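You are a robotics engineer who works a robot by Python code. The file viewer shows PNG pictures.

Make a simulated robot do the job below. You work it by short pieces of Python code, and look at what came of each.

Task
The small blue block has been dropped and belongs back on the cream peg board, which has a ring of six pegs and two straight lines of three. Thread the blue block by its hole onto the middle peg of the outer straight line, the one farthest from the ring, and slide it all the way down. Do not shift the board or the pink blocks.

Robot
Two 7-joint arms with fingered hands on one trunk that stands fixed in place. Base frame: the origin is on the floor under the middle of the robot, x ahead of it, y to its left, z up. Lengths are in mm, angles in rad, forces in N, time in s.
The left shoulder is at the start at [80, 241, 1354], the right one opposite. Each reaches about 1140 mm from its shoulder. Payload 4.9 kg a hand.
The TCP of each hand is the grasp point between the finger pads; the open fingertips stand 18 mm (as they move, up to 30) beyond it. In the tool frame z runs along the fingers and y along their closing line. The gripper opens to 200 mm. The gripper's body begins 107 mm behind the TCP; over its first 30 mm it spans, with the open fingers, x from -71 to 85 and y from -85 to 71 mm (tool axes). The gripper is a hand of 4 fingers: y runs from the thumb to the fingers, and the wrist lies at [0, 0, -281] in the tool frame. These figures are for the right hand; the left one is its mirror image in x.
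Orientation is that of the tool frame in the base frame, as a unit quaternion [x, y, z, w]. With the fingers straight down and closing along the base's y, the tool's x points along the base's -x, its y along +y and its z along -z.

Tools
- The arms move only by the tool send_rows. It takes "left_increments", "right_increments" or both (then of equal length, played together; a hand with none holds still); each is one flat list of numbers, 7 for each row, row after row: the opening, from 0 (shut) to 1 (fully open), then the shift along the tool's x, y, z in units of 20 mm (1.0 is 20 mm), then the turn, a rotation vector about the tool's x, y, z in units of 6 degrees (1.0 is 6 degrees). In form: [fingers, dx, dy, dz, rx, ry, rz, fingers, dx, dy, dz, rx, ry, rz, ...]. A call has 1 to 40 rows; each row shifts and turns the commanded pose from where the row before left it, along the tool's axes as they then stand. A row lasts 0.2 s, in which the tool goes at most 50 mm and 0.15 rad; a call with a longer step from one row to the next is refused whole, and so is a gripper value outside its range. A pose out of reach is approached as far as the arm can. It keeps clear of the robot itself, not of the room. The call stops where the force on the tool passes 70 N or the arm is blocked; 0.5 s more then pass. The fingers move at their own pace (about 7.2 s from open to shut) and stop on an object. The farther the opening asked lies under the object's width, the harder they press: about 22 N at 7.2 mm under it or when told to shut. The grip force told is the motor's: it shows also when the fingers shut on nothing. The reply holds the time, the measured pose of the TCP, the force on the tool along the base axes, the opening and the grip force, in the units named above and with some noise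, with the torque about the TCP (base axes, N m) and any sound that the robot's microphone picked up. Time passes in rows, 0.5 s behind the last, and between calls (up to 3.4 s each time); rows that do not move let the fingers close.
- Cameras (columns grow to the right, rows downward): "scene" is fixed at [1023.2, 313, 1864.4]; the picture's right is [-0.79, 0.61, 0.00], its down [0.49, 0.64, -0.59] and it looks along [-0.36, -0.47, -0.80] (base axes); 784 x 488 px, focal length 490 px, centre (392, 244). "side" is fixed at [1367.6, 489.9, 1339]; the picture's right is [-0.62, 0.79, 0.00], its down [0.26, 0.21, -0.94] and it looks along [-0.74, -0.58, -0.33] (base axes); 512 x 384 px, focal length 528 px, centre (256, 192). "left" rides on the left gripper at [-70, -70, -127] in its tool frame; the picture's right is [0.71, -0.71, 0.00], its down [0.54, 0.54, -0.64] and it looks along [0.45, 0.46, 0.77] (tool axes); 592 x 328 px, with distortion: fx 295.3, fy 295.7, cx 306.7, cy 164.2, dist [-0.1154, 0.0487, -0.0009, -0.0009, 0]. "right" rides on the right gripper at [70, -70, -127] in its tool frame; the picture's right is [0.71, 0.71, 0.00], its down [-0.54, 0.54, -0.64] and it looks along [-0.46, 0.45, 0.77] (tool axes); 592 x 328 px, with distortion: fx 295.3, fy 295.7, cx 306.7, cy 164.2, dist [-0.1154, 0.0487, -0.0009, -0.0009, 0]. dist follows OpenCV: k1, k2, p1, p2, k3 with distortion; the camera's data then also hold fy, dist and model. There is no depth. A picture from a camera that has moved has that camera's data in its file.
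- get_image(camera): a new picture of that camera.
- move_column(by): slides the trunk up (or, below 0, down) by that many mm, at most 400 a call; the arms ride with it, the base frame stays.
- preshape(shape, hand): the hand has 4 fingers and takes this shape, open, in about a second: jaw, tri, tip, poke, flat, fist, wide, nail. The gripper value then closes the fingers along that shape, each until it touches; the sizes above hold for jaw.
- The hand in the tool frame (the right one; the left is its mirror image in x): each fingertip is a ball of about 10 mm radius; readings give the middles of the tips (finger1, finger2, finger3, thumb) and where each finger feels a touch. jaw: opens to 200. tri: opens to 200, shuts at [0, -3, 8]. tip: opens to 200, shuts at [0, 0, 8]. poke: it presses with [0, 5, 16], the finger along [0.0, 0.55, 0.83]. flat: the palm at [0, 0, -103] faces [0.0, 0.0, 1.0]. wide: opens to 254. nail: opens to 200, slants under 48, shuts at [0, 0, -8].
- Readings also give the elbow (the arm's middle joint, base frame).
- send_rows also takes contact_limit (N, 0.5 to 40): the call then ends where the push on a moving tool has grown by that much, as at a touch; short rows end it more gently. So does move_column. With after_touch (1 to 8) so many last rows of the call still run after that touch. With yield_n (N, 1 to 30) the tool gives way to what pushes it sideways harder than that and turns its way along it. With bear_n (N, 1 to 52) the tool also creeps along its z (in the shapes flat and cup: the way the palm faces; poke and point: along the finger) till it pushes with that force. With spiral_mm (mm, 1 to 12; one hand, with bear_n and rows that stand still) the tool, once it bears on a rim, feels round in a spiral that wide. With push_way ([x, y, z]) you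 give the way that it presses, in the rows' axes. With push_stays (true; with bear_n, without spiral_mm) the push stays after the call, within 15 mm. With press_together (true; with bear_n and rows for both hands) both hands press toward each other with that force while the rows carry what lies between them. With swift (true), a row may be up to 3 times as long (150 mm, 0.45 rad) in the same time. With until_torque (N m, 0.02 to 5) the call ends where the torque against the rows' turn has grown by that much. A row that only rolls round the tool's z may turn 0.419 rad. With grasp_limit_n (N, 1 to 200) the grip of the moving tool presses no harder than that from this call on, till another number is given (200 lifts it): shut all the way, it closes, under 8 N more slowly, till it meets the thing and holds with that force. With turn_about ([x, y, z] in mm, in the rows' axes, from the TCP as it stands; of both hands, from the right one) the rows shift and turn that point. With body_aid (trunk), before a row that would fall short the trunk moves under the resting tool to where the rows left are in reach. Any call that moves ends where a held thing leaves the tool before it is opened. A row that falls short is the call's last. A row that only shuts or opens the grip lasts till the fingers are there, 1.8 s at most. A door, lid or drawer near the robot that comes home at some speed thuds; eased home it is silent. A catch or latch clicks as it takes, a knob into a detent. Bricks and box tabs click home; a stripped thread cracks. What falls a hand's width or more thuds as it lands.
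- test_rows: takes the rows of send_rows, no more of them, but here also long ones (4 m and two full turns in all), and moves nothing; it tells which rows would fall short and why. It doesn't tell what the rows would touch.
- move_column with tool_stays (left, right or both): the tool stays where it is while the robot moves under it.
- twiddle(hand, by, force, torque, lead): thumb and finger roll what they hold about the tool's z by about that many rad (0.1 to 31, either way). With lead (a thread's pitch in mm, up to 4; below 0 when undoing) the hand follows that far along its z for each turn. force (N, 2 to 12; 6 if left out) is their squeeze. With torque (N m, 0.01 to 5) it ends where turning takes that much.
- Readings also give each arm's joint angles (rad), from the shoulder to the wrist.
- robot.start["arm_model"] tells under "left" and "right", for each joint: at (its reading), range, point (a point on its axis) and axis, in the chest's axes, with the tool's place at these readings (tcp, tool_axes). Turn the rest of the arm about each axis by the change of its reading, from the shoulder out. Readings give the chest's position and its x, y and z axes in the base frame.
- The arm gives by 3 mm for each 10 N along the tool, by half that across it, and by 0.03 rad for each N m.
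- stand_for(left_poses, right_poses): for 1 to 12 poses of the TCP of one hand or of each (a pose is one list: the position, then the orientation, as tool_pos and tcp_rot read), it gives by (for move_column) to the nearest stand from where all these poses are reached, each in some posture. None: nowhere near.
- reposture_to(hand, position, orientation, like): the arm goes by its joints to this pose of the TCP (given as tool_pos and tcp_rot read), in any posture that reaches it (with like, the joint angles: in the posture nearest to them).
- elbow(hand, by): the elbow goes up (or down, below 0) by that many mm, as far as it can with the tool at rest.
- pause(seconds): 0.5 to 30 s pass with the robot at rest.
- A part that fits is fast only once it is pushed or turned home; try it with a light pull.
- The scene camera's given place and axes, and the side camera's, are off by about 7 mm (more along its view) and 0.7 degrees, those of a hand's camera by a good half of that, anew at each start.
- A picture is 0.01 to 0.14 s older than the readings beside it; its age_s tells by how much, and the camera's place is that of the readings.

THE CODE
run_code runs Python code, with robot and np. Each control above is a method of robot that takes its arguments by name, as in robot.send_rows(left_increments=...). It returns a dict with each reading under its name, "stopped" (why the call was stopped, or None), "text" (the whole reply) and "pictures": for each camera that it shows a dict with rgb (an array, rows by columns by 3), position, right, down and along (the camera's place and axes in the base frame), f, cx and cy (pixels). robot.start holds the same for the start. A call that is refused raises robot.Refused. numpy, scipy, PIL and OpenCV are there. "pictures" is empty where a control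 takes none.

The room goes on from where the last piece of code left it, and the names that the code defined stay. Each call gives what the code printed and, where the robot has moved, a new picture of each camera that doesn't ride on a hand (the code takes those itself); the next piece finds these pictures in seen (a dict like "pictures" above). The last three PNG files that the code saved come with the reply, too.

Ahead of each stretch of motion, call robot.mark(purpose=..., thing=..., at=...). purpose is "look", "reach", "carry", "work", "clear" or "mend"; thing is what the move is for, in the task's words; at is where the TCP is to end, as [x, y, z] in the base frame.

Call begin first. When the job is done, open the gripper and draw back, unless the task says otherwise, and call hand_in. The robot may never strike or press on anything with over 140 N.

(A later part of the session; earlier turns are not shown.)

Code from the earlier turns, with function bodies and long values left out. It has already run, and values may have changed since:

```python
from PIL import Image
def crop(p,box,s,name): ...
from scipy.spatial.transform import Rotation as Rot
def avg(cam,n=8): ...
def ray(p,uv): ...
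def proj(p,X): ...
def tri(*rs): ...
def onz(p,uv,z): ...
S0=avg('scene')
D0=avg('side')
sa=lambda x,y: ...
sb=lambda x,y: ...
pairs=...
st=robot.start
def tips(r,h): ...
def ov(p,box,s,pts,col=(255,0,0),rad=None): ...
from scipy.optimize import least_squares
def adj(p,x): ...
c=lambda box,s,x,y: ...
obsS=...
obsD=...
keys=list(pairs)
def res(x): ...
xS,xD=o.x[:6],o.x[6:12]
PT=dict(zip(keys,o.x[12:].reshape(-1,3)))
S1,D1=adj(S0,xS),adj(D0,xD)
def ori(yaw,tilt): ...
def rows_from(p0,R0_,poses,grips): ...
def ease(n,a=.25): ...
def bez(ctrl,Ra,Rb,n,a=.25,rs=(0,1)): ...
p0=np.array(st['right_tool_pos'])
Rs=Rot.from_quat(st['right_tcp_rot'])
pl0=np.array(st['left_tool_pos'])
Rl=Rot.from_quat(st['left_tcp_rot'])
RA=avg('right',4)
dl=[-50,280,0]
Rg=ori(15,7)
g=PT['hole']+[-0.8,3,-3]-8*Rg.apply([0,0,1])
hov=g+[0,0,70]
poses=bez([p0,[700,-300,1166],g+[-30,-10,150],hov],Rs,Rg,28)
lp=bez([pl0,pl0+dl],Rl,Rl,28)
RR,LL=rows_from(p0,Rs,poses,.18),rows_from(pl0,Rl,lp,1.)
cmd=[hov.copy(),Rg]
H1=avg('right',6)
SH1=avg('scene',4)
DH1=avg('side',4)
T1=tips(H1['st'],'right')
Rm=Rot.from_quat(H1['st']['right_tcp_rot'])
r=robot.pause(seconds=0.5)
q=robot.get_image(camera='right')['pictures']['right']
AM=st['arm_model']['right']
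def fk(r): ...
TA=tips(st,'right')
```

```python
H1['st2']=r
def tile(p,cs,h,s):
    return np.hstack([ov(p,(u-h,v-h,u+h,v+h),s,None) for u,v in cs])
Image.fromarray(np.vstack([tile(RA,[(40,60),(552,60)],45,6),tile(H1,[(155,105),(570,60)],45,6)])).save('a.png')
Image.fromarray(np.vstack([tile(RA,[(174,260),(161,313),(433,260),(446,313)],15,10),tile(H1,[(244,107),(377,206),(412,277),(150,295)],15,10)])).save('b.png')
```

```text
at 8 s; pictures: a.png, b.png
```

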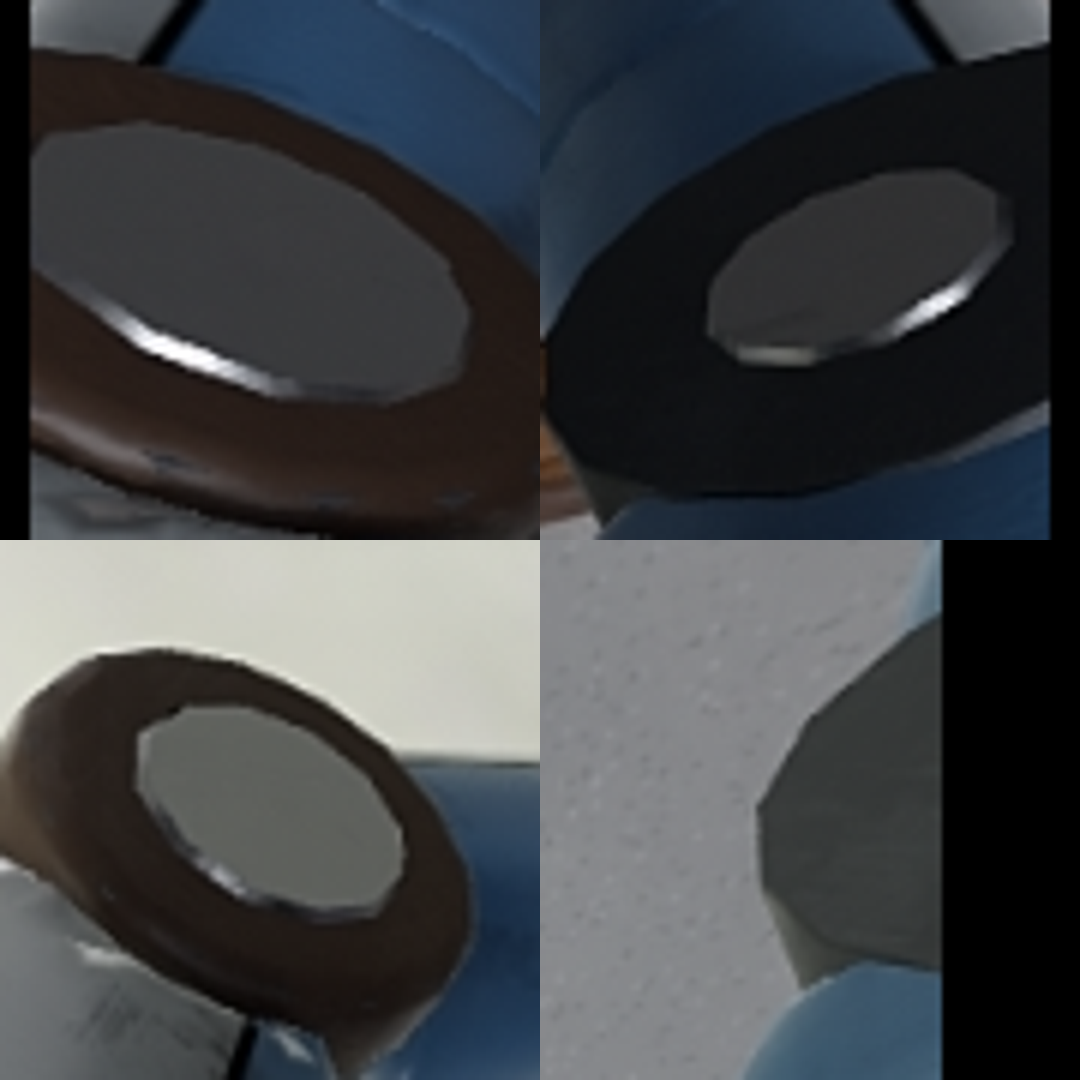

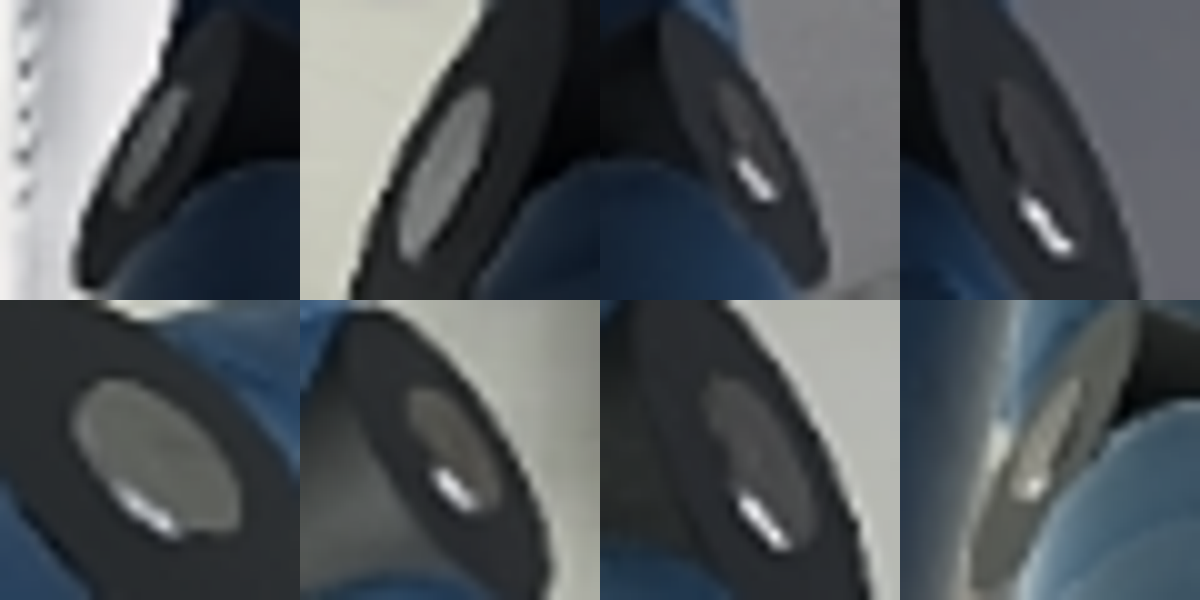

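```python
# nominal hand camera in the tool frame
CT=dict(H1); CT['position']=np.array([70.,-70,-127]); a_=np.array([-.457,.454,.765]);a_/=np.linalg.norm(a_); r_=np.array([.7067,.7075,.002]); r_-=a_*(a_@r_); r_/=np.linalg.norm(r_)
CT['along'],CT['right'],CT['down']=a_,r_,np.cross(a_,r_)
def camat(ct,p,R,img=None):
    q=dict(ct); q['position']=np.array(p)+R.apply(ct['position'])
    for k in('right','down','along'): q[k]=R.apply(ct[k])
    if img is not None: q['rgb']=img['rgb']; q['f32']=img['f32']
    return q
def pose(r): return np.array(r['right_tool_pos'],float),Rot.from_quat(r['right_tcp_rot'])
tl=lambda u,v,x,y:c((u-15,v-15),10,x,y)
ftA=np.array(st['right_fingertips']); ft1=np.array(H1['st']['right_fingertips'])
RADS=np.array([[1,0,0],[0,1,0],[-1,0,0],[0,-1,0.]]); SIDE=np.array([[0,-1,0],[1,0,0],[0,-1,0],[1,0,0.]])
hubs=[(2,ftA[2],tl(174,260,152,148),tl(161,313,146,175)),(1,ftA[1],tl(433,260,148,143),tl(446,313,137,167)),(0,ftA[0],None,c((507,15),6,320,266)),
(3,ft1[3],tl(244,107,157,160),None),(1,ft1[1],tl(377,206,154,150),tl(412,277,160,162)),(2,ft1[2],tl(150,295,149,140),None)]
def finger(i,tip,F):
    rb,zb,l1,l2,l3,w2,w3,off=F; rho=tip@RADS[i]; d=np.array([rho-rb,tip[2]-zb]); D=np.linalg.norm(d); L=l2+l3
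    al=np.arctan2(d[0],d[1])+np.arccos(np.clip((l1*l1+D*D-L*L)/(2*l1*D),-1,1))
    m=np.array([rb+l1*np.sin(al),zb+l1*np.cos(al)]); u=(np.array([rho,tip[2]])-m)/L; e=m+l2*u+off*np.array([u[1],-u[0]])
    lat=tip@SIDE[i]
    return RADS[i]*e[0]+[0,0,e[1]]+SIDE[i]*(w3+lat*.8),RADS[i]*m[0]+[0,0,m[1]]+SIDE[i]*(w2+lat*.5),u
F0=np.array([65,-105,68,38,24,16,15,0.]);Fs=np.array([10,10,10,10,5,2,2,1.5])
def hubres(ct,F):
    r=[]
    for i,tip,ud,um in hubs:
        e,m,_=finger(i,tip,F)
        if ud is not None: r+=list((proj(ct,e)[0]-ud)/.6)
        if um is not None: r+=list((proj(ct,m)[0]-um)/(.6 if i else 1.5))
    return r+list((F-F0)/Fs)
def board(b):
    x,y,z,th,sp,s2,hp=b; u=np.array([np.cos(th),np.sin(th),0]); v=np.array([-np.sin(th),np.cos(th),0]); O=np.array([x,y,z]); d={}
    for j in(1,2,3):
        d[f'o{j}b']=O+u*sp*(2-j); d[f'i{j}b']=d[f'o{j}b']-v*s2
        for n in'oi': d[f'{n}{j}t']=d[f'{n}{j}b']+[0,0,hp]
    return d
def block(k):
    x,y,z,th,R,h=k; O=np.array([x,y,z]); d={'hole':O}
    for n,a in zip('CAB',(0,2*np.pi/3,-2*np.pi/3)):
        d[n+'t']=O+R*np.array([np.cos(th+a),np.sin(th+a),0]); d[n+'b']=d[n+'t']-[0,0,h]
    return d
hb=lambda x,y:c((380,120),8,x,y); hk=lambda x,y:c((215,40),6,x,y); ra=lambda x,y:c((265,258),7,x-980,y); db=lambda x,y:c((80,272),30,x,y); s7=lambda x,y:c((70,255),7,x,y)
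OH={'At':hk(579,141),'Bt':hk(451,250),'Ct':hk(623,299),'hole':hk(550.5,231.5),'Ab':hk(592,78),'c_left':hb(82,274),'c_far':hb(774,158),'c_near':hb(166,852),
'r1t':hb(358,478),'r2t':hb(599,444),'r3t':hb(707,556),'r4t':hb(251,617),'r1b':hb(313,306),'r2b':hb(535,271),'r3b':hb(640,385),'r4b':hb(217,449),'pk1':hb(353,657),'pk2':hb(564,627),
'i1b':hb(238,660),'i1t':hb(268,827),'i2t':hb(473,803),'i3t':hb(682,779),'o1b':hb(253,804),'o1t':hb(282,963),'o2b':hb(428,783),'o2t':hb(469,944),'o3b':hb(610,761),'o3t':hb(662,922)}
OA={'hole':ra(1103,268),'Ab':ra(1103,216),'c_left':ra(1327,316),'c_far':ra(1480,275),'c_right':ra(1602,371),'o1t':ra(1473,459),'o2t':ra(1522,445),'o3t':ra(1571,432),'o3b':ra(1565,376),'o2b':ra(1517,388),'r1t':ra(1390,402),'r1b':ra(1387,316),'r2b':ra(1438,303),'r4t':ra(1437,432),'i3t':ra(1536,410),'i3b':ra(1531,350)}
OS={k:sa(*v[0]) for k,v in pairs.items()}; OD={k:sb(*v[1]) for k,v in pairs.items()}
OS.update({'c_far':sa(718,284),'r1t':sa(548,335),'r1b':sa(560,381),'r2t':sa(636,299),'r2b':sa(645,346),'r3t':sa(707,352),'r3b':sa(716,397),'r4t':sa(532,426),'r4b':sa(542,469),'i1b':sa(594,611),'i1t':sa(585,570),'i2b':sa(683,572),'i3b':sa(772,537),'i3t':sa(763,493)})
OD.update({'Bt':db(185,325),'Bb':db(208,598),'Ct':db(602,298),'Cb':db(630,570),'i1b':s7(730,382),'i2b':s7(824,345),'i3t':s7(910,205),'r4b':s7(638,305),'r1t':s7(633,149),'r2t':s7(723,120),'r3t':s7(813,134)})
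free=['c_left','c_far','c_near','c_right','pk1','pk2','r1b','r2b','r3b','r4b']
Xf0=np.array([PT[k] if k in PT else onz(H1,OH[k],915) for k in free])
obsS2=obsS+[(T1[0],c((190,260),7,939,114)),(T1[1],c((190,260),7,651,525)),(T1[2],c((190,260),7,137,790)),(T1[3],c((190,260),7,511,410))]
obsD2=obsD+[(T1[0],c((0,160),7,1020,342)),(T1[1],c((0,160),7,747,608)),(T1[2],c((0,160),7,116,688)),(T1[3],c((0,160),7,541,564))]
views=[(pose(st),OA,.4),(pose(H1['st']),OH,.3)]
def unpack(x):
    W={**board(x[26:33]),**block(x[33:39])}; W.update(zip(free,x[39:69].reshape(-1,3)))
    for j in(1,2,3,4): W[f'r{j}t']=W[f'r{j}b']+[0,0,x[32]]
    return adj(S0,x[:6]),adj(D0,x[6:12]),adj(CT,x[12:18]),x[18:26],W
def vpose(x,i):
    e=x[69+6*i:75+6*i]; p,R=views[i][0]; return p+e[:3],Rot.from_rotvec(e[3:])*R
def res(x):
    s,d,ct,F,W=unpack(x); r=hubres(ct,F)
    for Y,u in obsS2: r+=list((proj(s,Y)[0]-u)/.9)
    for Y,u in obsD2: r+=list((proj(d,Y)[0]-u)/.9)
    cams=[(s,OS,.35),(d,OD,.35)]+[(camat(ct,*vpose(x,i)),v[1],v[2]) for i,v in enumerate(views)]
    for cm,O,sg in cams: r+=list(((proj(cm,np.array([W[k] for k in O]))-np.array(list(O.values())))/sg).ravel())
    r+=[(W[k][2]-x[28])/.3 for k in free if k[:2]!='pk']
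    r+=list(x[:3]/5)+list(x[6:9]/5)+list(x[3:6]/.008)+list(x[9:12]/.008)+list(x[12:15]/3)+list(x[15:18]/.005)
    e=x[69:].reshape(-1,6); r+=list((e[:,:3]/1.0).ravel())+list((e[:,3:]/.002).ravel())
    return np.array(r)
x0=np.r_[xS,xD,np.zeros(6),F0,[901,13,915,-.21,23,28,25],[939,-188,917,1.82,13,15],Xf0.ravel(),np.zeros(12)]
def solve(x0):
    o=least_squares(res,x0,x_scale='jac',loss='soft_l1'); x=o.x; sd=np.sqrt(np.diag(np.linalg.inv(o.jac.T@o.jac)))
    print('cost',o.cost,len(o.fun)); print('mount',x[12:15],np.degrees(x[15:18]),sd[12:15]); print('F',x[18:26]); print('board',x[26:33],np.degrees(x[29]),sd[26:33]); print('block',x[33:39],np.degrees(x[36]),sd[33:39]); print(x[69:].reshape(-1,6)*[1,1,1,57.3,57.3,57.3]); print('hub res',o.fun[:18])
    return x
xx=solve(x0); s_,d_,ct,F,W=unpack(xx)
for k in free: print(k,W[k])
print(finger(3,ft1[3],F))
p1,R1=vpose(xx,1); print('hole in tool',R1.inv().apply(W['hole']-p1))
h1=camat(ct,p1,R1,H1)
Image.fromarray(ov(h1,(215,40,395,215),6,p1+R1.apply(ft1[[1,3]]),rad=10)).save('a.png')
```

```text
cost 141.0879389230219 288
mount [-5.54  6.65  4.26] [ 0.11  0.42 -0.22] [1.48 1.19 1.54]
F [  72.83 -114.43   52.77   30.06   25.34   11.24   10.04    1.29]
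board [900.38  12.41 915.94  -0.22  23.02  30.94  25.3 ] -12.692665355479603 [0.83 0.86 1.02 0.   0.11 0.32 0.19]
block [ 939.92 -186.73  917.95    1.82   12.15   16.59] 104.49088882270897 [0.78 1.09 1.08 0.01 0.16 0.47]
[[-0.1  -0.08 -0.43 -0.07  0.04  0.01]
 [-1.2  -0.14 -0.86 -0.04 -0.04 -0.03]]
hub res [ 1.17 -2.96  0.54 -1.64  0.88 -1.26  3.06  0.36 -1.4  -0.52  0.14 -0.07 -0.92 11.47 -0.73 29.73 -5.65  2.89]
c_left [912.32 -92.27 915.62]
c_far [844.08 -77.29 915.78]
c_near [936.7   15.51 915.55]
c_right [868.77  30.08 915.79]
pk1 [900.51 -39.56 933.06]
pk2 [878.01 -34.52 932.8 ]
r1b [891.68 -78.02 916.17]
r2b [869.23 -72.8  916.11]
r3b [862.32 -51.11 916.16]
r4b [907.38 -60.95 915.94]
(array([  9.96, -41.51, -24.56]), array([ 11.19, -54.51, -64.94]), array([-0.49,  1.32]))
hole in tool [ 4.97 -3.3  73.03]
at 8 s; pictures: a.png
```

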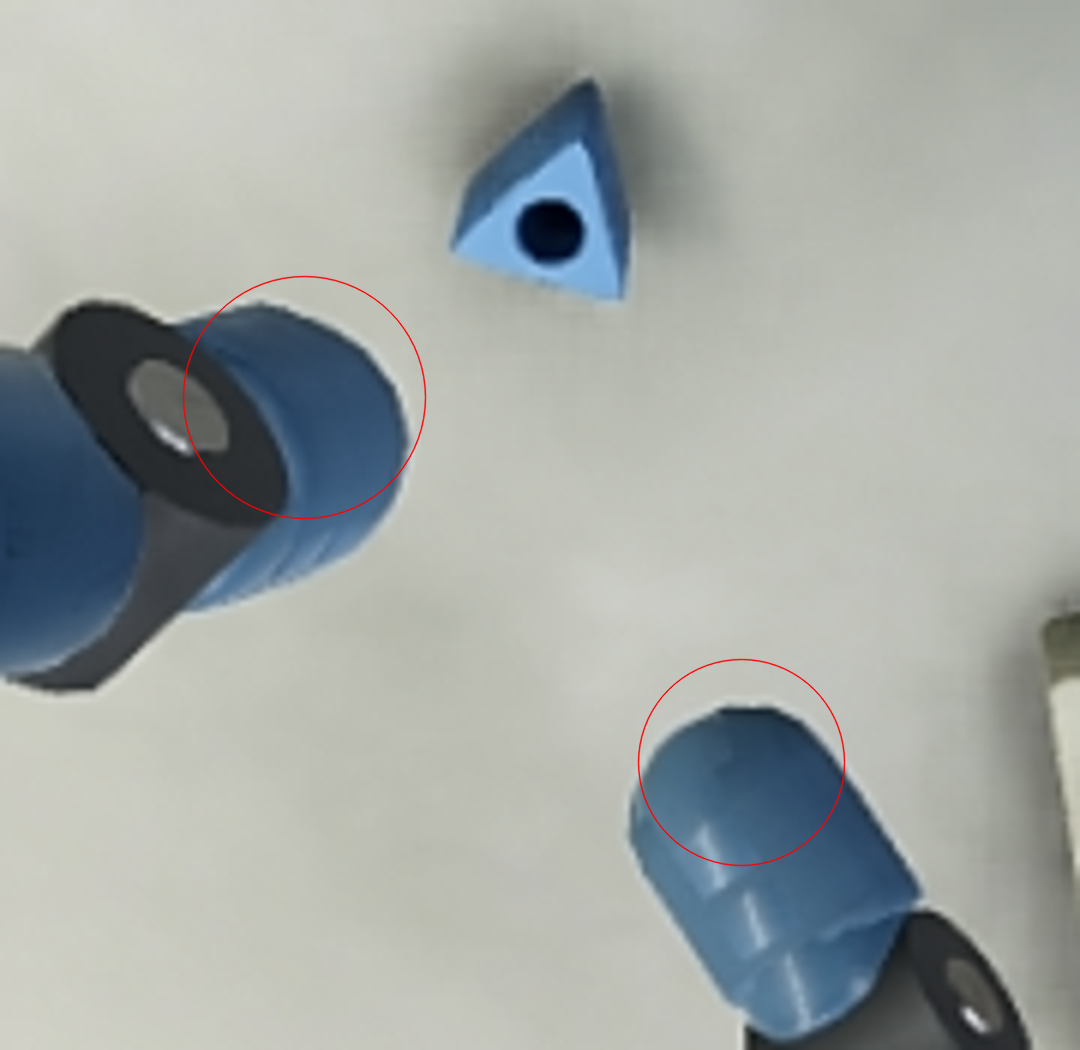

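```python
def finger(i,tip,F,cfg):
    l2,l3,w2,w3=F[:4]; a=F[4+cfg]; b=F[7] if cfg==0 else F[8]
    rho=tip@RADS[i]; e=np.array([rho,tip[2]])-l3*np.array([np.sin(a),np.cos(a)]); m=e-l2*np.array([np.sin(b),np.cos(b)]); lat=tip@SIDE[i]
    return RADS[i]*e[0]+[0,0,e[1]]+SIDE[i]*(w3+lat*.8),RADS[i]*m[0]+[0,0,m[1]]+SIDE[i]*(w2+lat*.5)
cfgs=[0,0,0,1,1,2]
F0=np.array([38,24,16,15,.1,-.6,.6,.2,-.6]);Fs=np.array([10,6,3,3,1,1,1,1,1])
dh=lambda x,y:c((0,160),7,x,y)
def hubres(ct,F):
    r=[]
    for (i,tip,ud,um),cf in zip(hubs,cfgs):
        e,m=finger(i,tip,F,cf)
        if ud is not None: r+=list((proj(ct,e)[0]-ud)/.6)
        if um is not None: r+=list((proj(ct,m)[0]-um)/(.6 if i else 1.5))
    return r+list((F-F0)/Fs)
def unpack(x):
    W={**board(x[26:33]),**block(x[33:39])}; W.update(zip(free,x[39:69].reshape(-1,3)))
    for j in(1,2,3,4): W[f'r{j}t']=W[f'r{j}b']+[0,0,x[32]]
    return adj(S0,x[:6]),adj(D0,x[6:12]),adj(CT,x[12:18]),np.r_[x[18:26],x[69]],W
def vpose(x,i):
    e=x[70+6*i:76+6*i]; p,R=views[i][0]; return p+e[:3],Rot.from_rotvec(e[3:])*R
def res(x):
    s,d,ct,F,W=unpack(x); r=hubres(ct,F)
    p,R=vpose(x,1)
    for i,cf,fl,ud,um in [(3,1,[-1,1,1],dh(461,465),None),(1,1,[-1,1,1],dh(788,554),dh(850,405)),(2,2,[1,-1,1],dh(222,569),dh(323,374))]:
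        e,m=finger(i,ft1[i],F,cf); r+=list((proj(d,p+R.apply(e*fl))[0]-ud)/.4)
        if um is not None: r+=list((proj(d,p+R.apply(m*fl))[0]-um)/.4)
    Tt=p+R.apply(ft1)
    for (Y,u) in obsS+list(zip(Tt,[o_[1] for o_ in obsS2[-4:]])): r+=list((proj(s,Y)[0]-u)/.8)
    for (Y,u) in obsD+list(zip(Tt,[o_[1] for o_ in obsD2[-4:]])): r+=list((proj(d,Y)[0]-u)/.8)
    cams=[(s,OS,.35),(d,OD,.35)]+[(camat(ct,*vpose(x,i)),v[1],v[2]) for i,v in enumerate(views)]
    for cm,O,sg in cams: r+=list(((proj(cm,np.array([W[k] for k in O]))-np.array(list(O.values())))/sg).ravel())
    r+=[(W[k][2]-x[28])/.3 for k in free if k[:2]!='pk']
    r+=list(x[:3]/5)+list(x[6:9]/5)+list(x[3:6]/.008)+list(x[9:12]/.008)+list(x[12:15]/3)+list(x[15:18]/.005)
    e=x[70:].reshape(-1,6); r+=list((e[:,:3]/.7).ravel())+list((e[:,3:]/.002).ravel())
    return np.array(r)
x0=np.r_[xS,xD,np.zeros(6),F0[:8],xx[26:69],F0[8],np.zeros(12)]
def solve(x0):
    o=least_squares(res,x0,x_scale='jac',loss='soft_l1'); x=o.x; sd=np.sqrt(np.diag(np.linalg.inv(o.jac.T@o.jac)))
    print('cost',o.cost,len(o.fun)); print('mount',x[12:15],np.degrees(x[15:18]),sd[12:15]); print('F',x[18:26],x[69]); print('board',x[26:33],np.degrees(x[29]),sd[26:33]); print('block',x[33:39],np.degrees(x[36]),sd[33:39]); print(x[70:].reshape(-1,6)*[1,1,1,57.3,57.3,57.3]); print('hub res',o.fun[:37])
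    return x
xx=solve(x0); s_,d_,ct,F,W=unpack(xx)
print(finger(3,ft1[3],F,1))
p1,R1=vpose(xx,1); print('hole in tool',R1.inv().apply(W['hole']-p1),W['hole']-p1)
h1=camat(ct,p1,R1,H1)
Image.fromarray(ov(h1,(215,40,395,215),6,p1+R1.apply(ft1[[1,3]]),rad=10)).save('a.png')
print('hole dia',np.linalg.norm(onz(h1,hk(516,231),W['hole'][2])-onz(h1,hk(585,231),W['hole'][2])))
```

```text
cost 184.95102160684598 299
mount [-0.57  2.17  6.72] [ 0.09  0.4  -0.14] [0.6  0.44 0.98]
F [41.74 25.57 12.15 10.9   0.09 -0.8   0.63  0.31] -0.43334697525088933
board [898.87   9.85 912.36  -0.22  23.17  31.12  25.51] -12.740676107502876 [0.86 0.77 0.83 0.   0.11 0.31 0.2 ]
block [ 938.45 -190.68  914.02    1.82   12.28   16.66] 104.38668621078976 [0.77 0.88 0.88 0.01 0.16 0.48]
[[-0.06 -0.18 -0.24 -0.09  0.06 -0.01]
 [-0.37  0.66  0.15 -0.08 -0.2  -0.11]]
hub res [  1.37  -0.37   0.11  -0.16   0.67   0.48   3.44  -0.11  -0.39  -0.24  -0.49 -13.79  -1.31   0.86  -0.75   0.66   0.2    0.55   0.37   0.26  -1.28
  -1.37  -0.01  -0.2    0.03   0.11   0.17  -2.43   5.96  -0.82  -0.85  -0.9   -2.18   3.34   0.18 -60.34   9.66]
(array([ 10.82, -45.73,  -9.52]), array([ 12.1 , -63.26, -47.4 ]))
hole in tool [ 9.15 -7.16 77.54] [  2.13  -7.44 -78.03]
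hole dia 8.167308588215466
at 8 s; pictures: a.png
```

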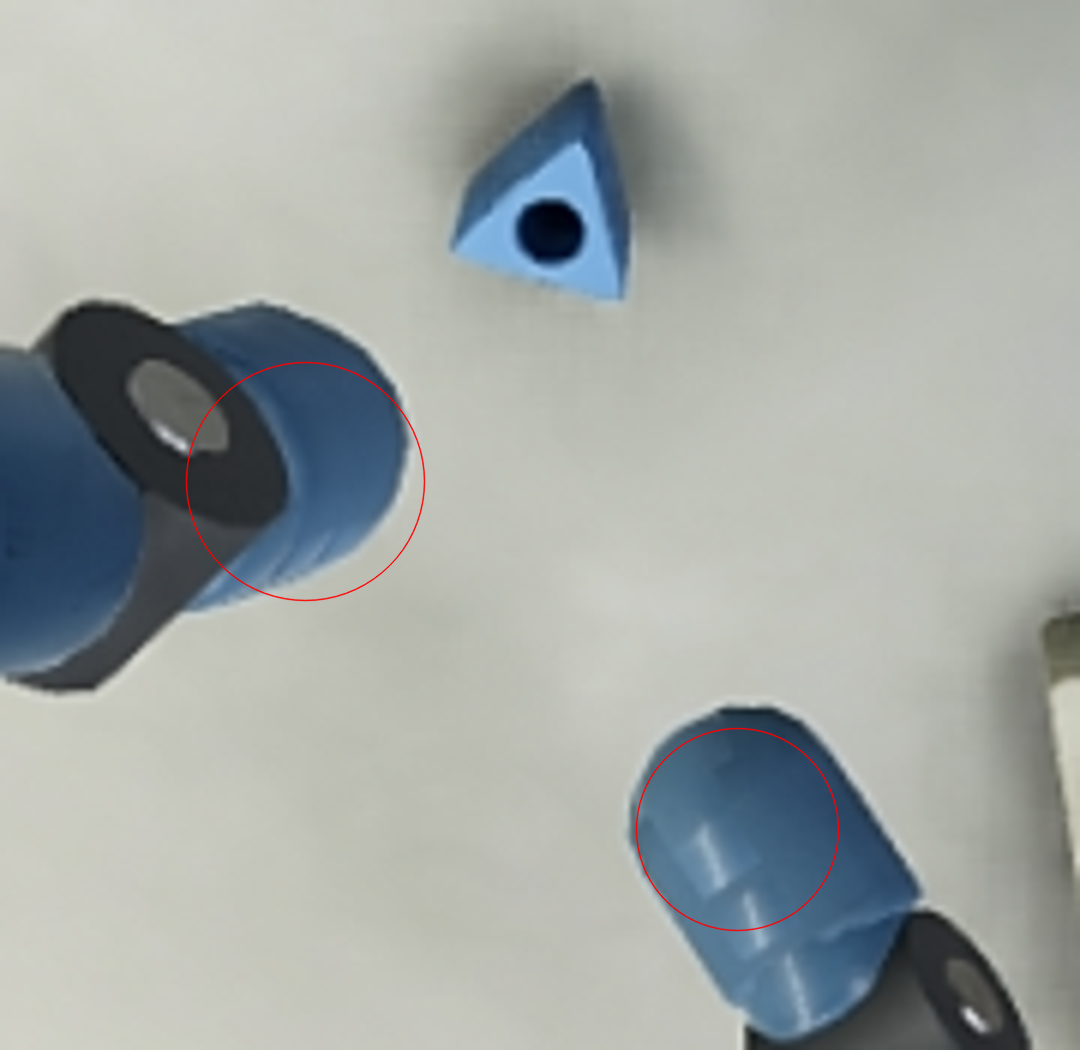

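```python
import inspect
sidehubs=[(3,1,[-1,1,1],dh(461,465),None),(1,1,[-1,1,1],dh(788,554),dh(850,405)),(2,2,[1,-1,1],dh(222,569),None)]
def res(x):
    s,d,ct,F,W=unpack(x); r=hubres(ct,F)
    p,R=vpose(x,1)
    for i,cf,fl,ud,um in sidehubs:
        e,m=finger(i,ft1[i],F,cf); r+=list((proj(d,p+R.apply(e*fl))[0]-ud)/.4)
        if um is not None: r+=list((proj(d,p+R.apply(m*fl))[0]-um)/.4)
    Tt=p+R.apply(ft1)
    for (Y,u) in obsS+list(zip(Tt,[o_[1] for o_ in obsS2[-4:]])): r+=list((proj(s,Y)[0]-u)/.8)
    for (Y,u) in obsD+list(zip(Tt,[o_[1] for o_ in obsD2[-4:]])): r+=list((proj(d,Y)[0]-u)/.8)
    cams=[(s,OS,.35),(d,OD,.35)]+[(camat(ct,*vpose(x,i)),v[1],v[2]) for i,v in enumerate(views)]
    for cm,O,sg in cams: r+=list(((proj(cm,np.array([W[k] for k in O]))-np.array(list(O.values())))/sg).ravel())
    r+=[(W[k][2]-x[28])/.3 for k in free if k[:2]!='pk']
    r+=list(x[:3]/5)+list(x[6:9]/5)+list(x[3:6]/.008)+list(x[9:12]/.008)+list(x[12:15]/3)+list(x[15:18]/.005)
    e=x[70:].reshape(-1,6); r+=list((e[:,:3]/.7).ravel())+list((e[:,3:]/.002).ravel())
    return np.array(r)
x1=least_squares(res,x0,x_scale='jac').x; print(x1[12:15],x1[18:26],res(x1)[:35])
xx=solve(x1); s_,d_,ct,F,W=unpack(xx)
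print(finger(3,ft1[3],F,1))
p1,R1=vpose(xx,1); print('hole in tool',R1.inv().apply(W['hole']-p1),W['hole']-p1)
h1=camat(ct,p1,R1,H1)
Image.fromarray(ov(h1,(215,40,395,215),6,p1+R1.apply(ft1[[1,3]]),rad=10)).save('a.png')
for i,cf,fl,ud,um in sidehubs[:2]:
    o_,dd=ray(d_,ud); o_=R1.inv().apply(o_-p1); dd=R1.inv().apply(dd)
    for w in(11,13,15): print(i,w,o_+dd*(-w-o_[0])/dd[0], end=' '); oo,d2=ray(ct,hubs[3 if i==3 else 4][2]); print(oo+d2*(w-oo[0])/d2[0])
```

```text
[0.27 2.25 6.57] [40.85 26.12 11.74 10.89  0.09 -0.69  0.63  0.29] [ 1.27  0.52  0.66 -0.02 -0.19  0.76  1.68 -0.44 -0.45 -0.44  1.44 -4.41 -4.42  3.29 -0.74  0.65  0.38  1.38  0.29  0.35 -1.42 -1.37 -0.01 -0.09
  0.03  0.09  0.06 -1.59  3.59 -3.97 -4.16  1.13 -0.16  1.54  0.68]
cost 107.42225610328254 297
mount [-0.26  3.06  6.93] [ 0.03  0.31 -0.03] [0.58 0.53 0.94]
F [41.07 26.08 11.4  10.61  0.09 -0.68  0.64  0.31] -0.5723076631534516
board [899.07  10.41 913.51  -0.22  23.14  31.16  25.44] -12.80430440642118 [0.79 0.68 0.86 0.   0.11 0.31 0.19]
block [ 938.21 -190.2   915.08    1.82   12.25   16.58] 104.24370126184816 [0.69 0.77 0.95 0.01 0.16 0.48]
[[-0.21 -0.06 -0.29 -0.08  0.1   0.06]
 [-0.12  0.35  0.69 -0.03 -0.06 -0.08]]
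hub res [ 0.44 -0.04  0.25 -0.35 -0.53  0.57  0.54 -0.35 -0.08 -0.81  0.4  -4.94 -5.63  2.78 -0.23  1.07 -0.23  0.35  0.31  0.35 -1.53 -1.46 -0.01 -0.08
  0.04  0.11  0.03 -1.62  3.33 -5.07 -5.09  1.43 -0.21  0.57  0.85 -0.76  0.56]
(array([ 10.53, -43.73, -12.04]), array([ 11.35, -65.97, -46.57]))
hole in tool [ 9.2  -6.38 77.  ] [  1.63  -6.64 -77.51]
3 11 [-11.   -41.86 -14.72] [ 11.   -43.61 -14.98]
3 13 [-13.   -39.98 -15.57] [ 13.   -44.4  -18.56]
3 15 [-15.   -38.11 -16.41] [ 15.   -45.19 -22.14]
1 11 [-11.    48.76  -9.9 ] [11.   47.39 -9.5 ]
1 13 [-13.    50.35 -10.75] [ 13.    43.5  -13.27]
1 15 [-15.    51.93 -11.61] [ 15.    39.61 -17.03]
at 8 s; pictures: a.png
```

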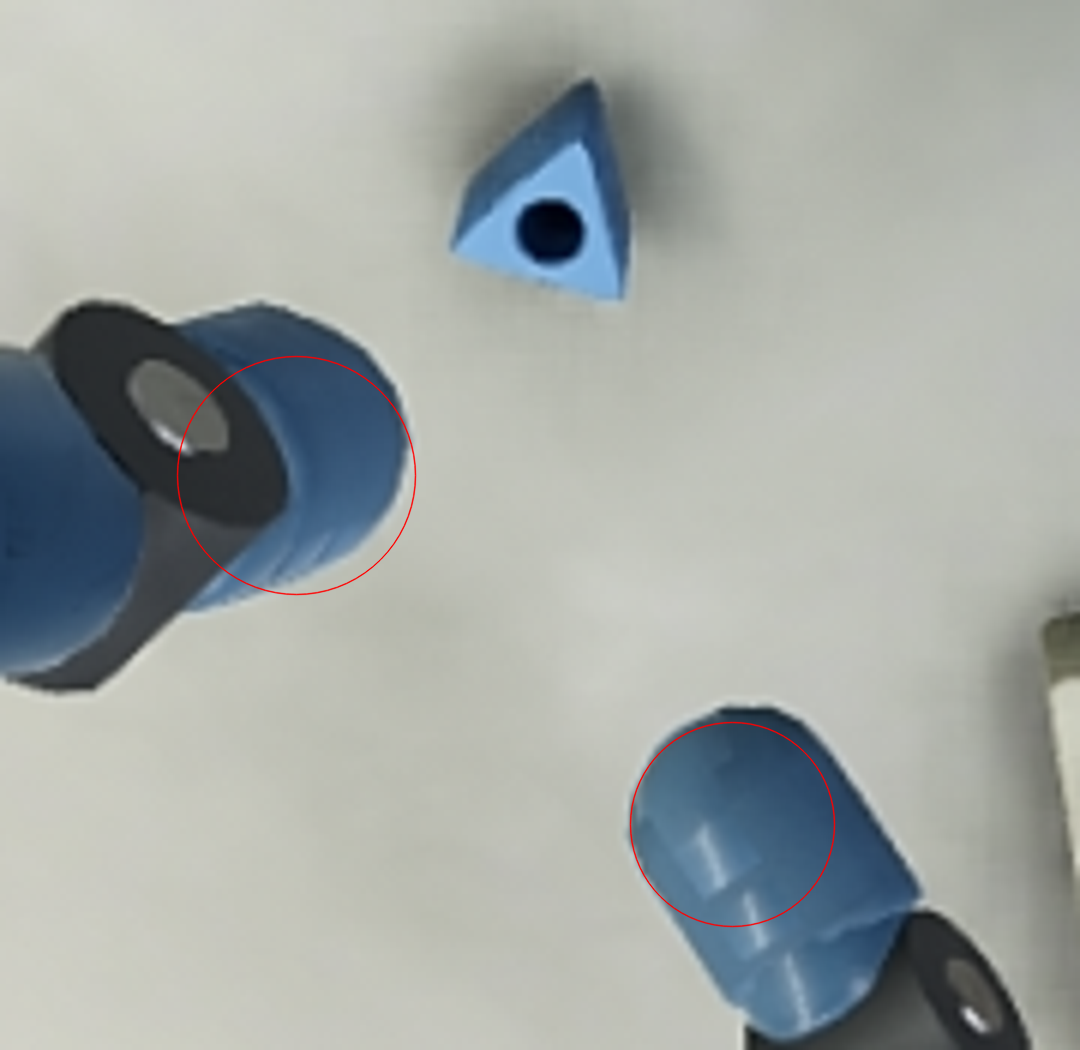

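```python
r1=lambda x,y:c((160,205),7,x,y); r2=lambda x,y:c((380,205),7,x-490,y)
sil=[(3,ft1[3],3,[hk(*q) for q in [(200,317),(260,303),(320,322),(365,351),(397,392),(408,440),(398,490),(365,540),(300,580),(230,603)]]),
(1,ft1[1],1,[hk(*q) for q in [(700,965),(660,902),(632,848),(630,810),(650,763),(690,725),(745,707),(790,718),(830,760),(880,835)]]),
(2,ftA[2],0,[r1(*q) for q in [(123,270),(145,195),(170,148),(215,120),(265,114),(310,128),(345,170),(360,215),(350,280)]]),
(1,ftA[1],0,[r2(*q) for q in [(618,280),(606,215),(615,170),(650,130),(700,113),(750,117),(795,140),(822,195),(845,265)]])]
silr=[np.array([ray(CT,u)[1] for u in s[3]]) for s in sil]
G0=np.array([12,10,10,0,0,-.6,26,12]); Gs=np.array([3,.5,4,1,.5,.3,4,3])  # half width, half thick, cap length, end offset, normal offset, thumb angle, l3, w3
def silres(xm,F,G):
    r=[]; o=CT['position']+xm[:3]; Rm=Rot.from_rotvec(xm[3:])
    for (i,tip,cf,_),ds in zip(sil,silr):
        a=G[5] if cf==3 else F[4+cf]; ax=RADS[i]*np.sin(a)+[0,0,np.cos(a)]; nr=RADS[i]*np.cos(a)-[0,0,np.sin(a)]
        M=np.array([SIDE[i]/G[0],nr/G[1],ax/G[2]]); C=tip+ax*(10+G[3]-G[2])+nr*G[4]; oo=M@(o-C)
        for d in Rm.apply(ds):
            d=M@d; t=-(oo[:2]@d[:2])/(d[:2]@d[:2]); q=oo+t*d
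            dist=np.linalg.norm(q[:2]) if q[2]<0 else np.linalg.norm(np.cross(oo,d))/np.linalg.norm(d)
            r.append((dist-1)*10/.4)
    return r
hubsT=hubs[3]; hubs=[h for h in hubs if h[0]!=3]; cfgs=[0,0,0,1,2]; sT=sidehubs[0]; sidehubs=sidehubs[1:]
res0=res
def res(x):
    G=x[-8:]; y=x[:-8]; s,d,ct,F,W=unpack(y); p,R=vpose(y,1)
    e=ft1[3]-G[6]*(RADS[3]*np.sin(G[5])+[0,0,np.cos(G[5])])+[G[7],0,0]
    return np.r_[res0(y),(proj(ct,e)[0]-hubsT[2])/.6,(proj(d,p+R.apply(e*[-1,1,1]))[0]-sT[3])/.4,(G-G0)/Gs,silres(y[12:18],F,G)]
def solve(x0):
    o=least_squares(res,x0,x_scale='jac',loss='soft_l1',f_scale=1.5); x=o.x; sd=np.sqrt(np.diag(np.linalg.inv(o.jac.T@o.jac)))
    print('cost',o.cost,len(o.fun)); print('mount',x[12:15],np.degrees(x[15:18]),sd[12:15]); print('F',x[18:26],x[69],'G',x[-8:]); print('board',x[26:33],np.degrees(x[29]),sd[26:33]); print('block',x[33:39],np.degrees(x[36]),sd[33:39]); print(x[70:-8].reshape(-1,6)*[1,1,1,57.3,57.3,57.3]); print('hub res',o.fun[:31]); print('sil',o.fun[-50:])
    return x
xx=solve(np.r_[xx,G0]); s_,d_,ct,F,W=unpack(xx)
p1,R1=vpose(xx,1); print('hole in tool',R1.inv().apply(W['hole']-p1),W['hole']-p1)
h1=camat(ct,p1,R1,H1)
Image.fromarray(ov(h1,(215,40,395,215),6,p1+R1.apply(ft1[[1,3]]),rad=10)).save('a.png')
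```

```text
cost 114.78134953230553 343
mount [-1.26  4.49  6.8 ] [0.02 0.32 0.07] [0.42 0.39 0.56]
F [41.55 27.27 11.05 10.18  0.11 -0.85  0.65  0.33] -0.4464189260464924 G [11.02 10.63 10.59 -0.58  0.99 -0.57 27.51  9.97]
board [899.7   10.99 914.62  -0.22  23.09  31.15  25.37] -12.834682054441304 [0.71 0.59 0.7  0.   0.1  0.28 0.17]
block [ 938.59 -189.24  916.35    1.82   12.19   16.57] 104.16273228697138 [0.64 0.64 0.78 0.01 0.14 0.44]
[[-0.29  0.08 -0.25 -0.05  0.09  0.14]
 [-0.05  0.05  0.83 -0.   -0.02  0.02]]
hub res [-0.06 -0.08  0.33  0.33 -0.21  0.01  0.11 -0.15 -0.35 -0.94 -0.19  0.18  0.02 -0.06 -0.43 -0.04  0.35  0.55 -1.65 -1.61  0.01 -0.25  0.05  0.13
  0.15  0.19 -0.01  0.64 -1.    0.33  0.18]
sil [-0.03 -0.06 -0.06  0.13 -0.33  1.26  0.15 -0.58  1.98  0.1   0.38 -0.68  0.74  2.62  0.18 -0.27  0.06 -0.05 -0.54 -0.64  0.32  0.34  0.47  0.42
  0.47  0.35 -0.42 -0.4   0.36 -0.03 -1.52 -1.49 -1.31 -0.69 -0.26 -0.3  -0.11  0.19 -0.75 -0.01  0.36 -0.63 -0.4   0.1   0.25  0.03  0.47  1.45
  0.44  0.65]
hole in tool [ 8.41 -5.3  75.94] [  1.95  -5.39 -76.38]
at 8 s; pictures: a.png
```

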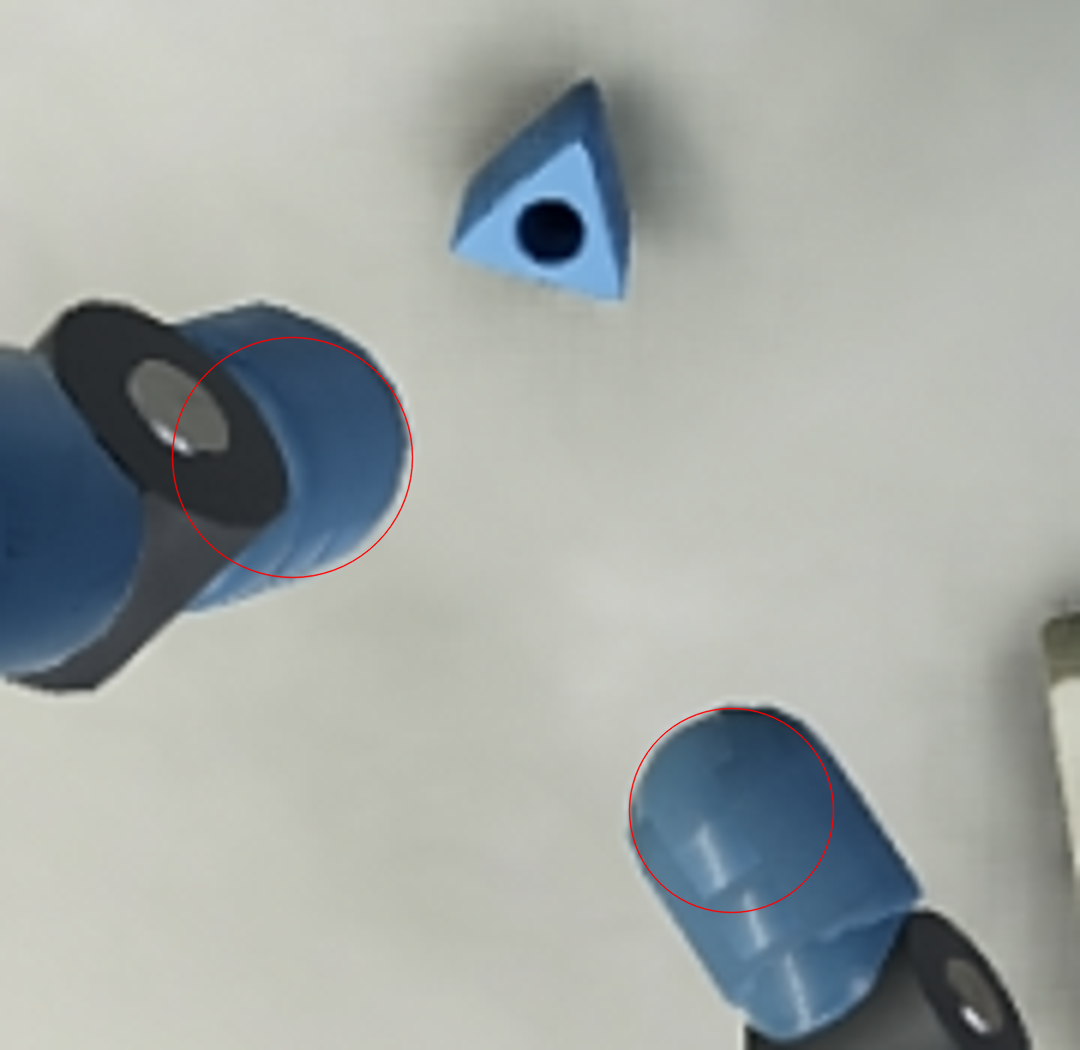

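```python
def go(delta,Rn,n,grip,ctrl=(),a=.3,rs=(0,1),tail=0,**kw):
    tgt=cmd[0]+np.array(delta,float)
    poses=bez([cmd[0]]+[cmd[0]+np.array(q,float) for q in ctrl]+[tgt],cmd[1],Rn,n,a=a,rs=rs); poses+=[poses[-1]]*tail
    r=robot.send_rows(right_increments=rows_from(cmd[0],cmd[1],poses,grip),**kw)
    cmd[0],cmd[1]=tgt,Rn; show(r); return r
def show(r):
    print('stopped:',r['stopped']); print('\n'.join(s for s in r['text'].split('\n') if not s.startswith(('left','chest axes','trunk'))))
def snap(r):
    H=avg('right',6); H['st']=r; H['S']=avg('scene',4); H['D']=avg('side',4); return H
th=xx[36]; ydir=np.array([np.cos(th),np.sin(th),0])
mid=W['hole']+3.0*ydir; mid[2]=W['hole'][2]-4.0
Rg2=ori(np.degrees(th)-90,7); G1=mid-Rg2.apply(ft1[[1,3]].mean(0))
Rn=(Rg2*R1.inv())*cmd[1]
d=G1+[0,0,3]-p1; print(G1,d,np.degrees((Rg2*R1.inv()).as_rotvec()))
robot.mark(purpose='reach',thing='blue block',at=[float(v) for v in G1])
r=go(d,Rn,8,0.145,ctrl=[[d[0],d[1],d[2]*.5]])
H2=snap(r); p2,R2=pose(r); ft2=np.array(r['right_fingertips']); p2=p2+xx[76:79]
h2=camat(ct,p2,R2,H2)
bp=[W[k] for k in('hole','At','Bt','Ct','Ab','Bb','Cb')]
Image.fromarray(ov(h2,(240,70,380,200),8,bp+list(p2+R2.apply(ft2[[1,3]])))).save('a.png')
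dd=adj(H2['D'],xx[6:12]); Image.fromarray(ov(dd,(55,240,160,305),10,p2+R2.apply(ft2),rad=10)).save('b.png')
```

```text
[ 936.73 -186.98  920.51] [  0.08  -3.12 -69.22] [ 0.37 -0.23 -0.8 ]
stopped: None
time: 10.1
right_tool_pos: [936.3, -188.0, 924.9]
right_tcp_rot: [-0.121, 0.99, 0.007, 0.065]
right_wrist_force: [-0.5, 0.3, -0.8]
right_wrist_torque: [-0.01, -0.04, 0.02]
right_grip_width: 28.9
right_grasp_force: 0.1
right_shape: tip
right_fingertips: [[145.9, 0.1, -13.1], [0.1, 24.4, 8.1], [-145.9, -0.3, -12.9], [0.0, -23.8, 8.3]]
right_joint angles: [-0.429, 1.424, 1.669, 0.775, 1.684, 1.285, 0.953]
right_elbow: [497.8, -93.8, 1279.5]
right joints allow a turn about the tool's z of: [1.92, -4.014]
chest position: [8.0, -0.1, 1349.7]
at 10 s; pictures: scene, side, a.png, b.png
```

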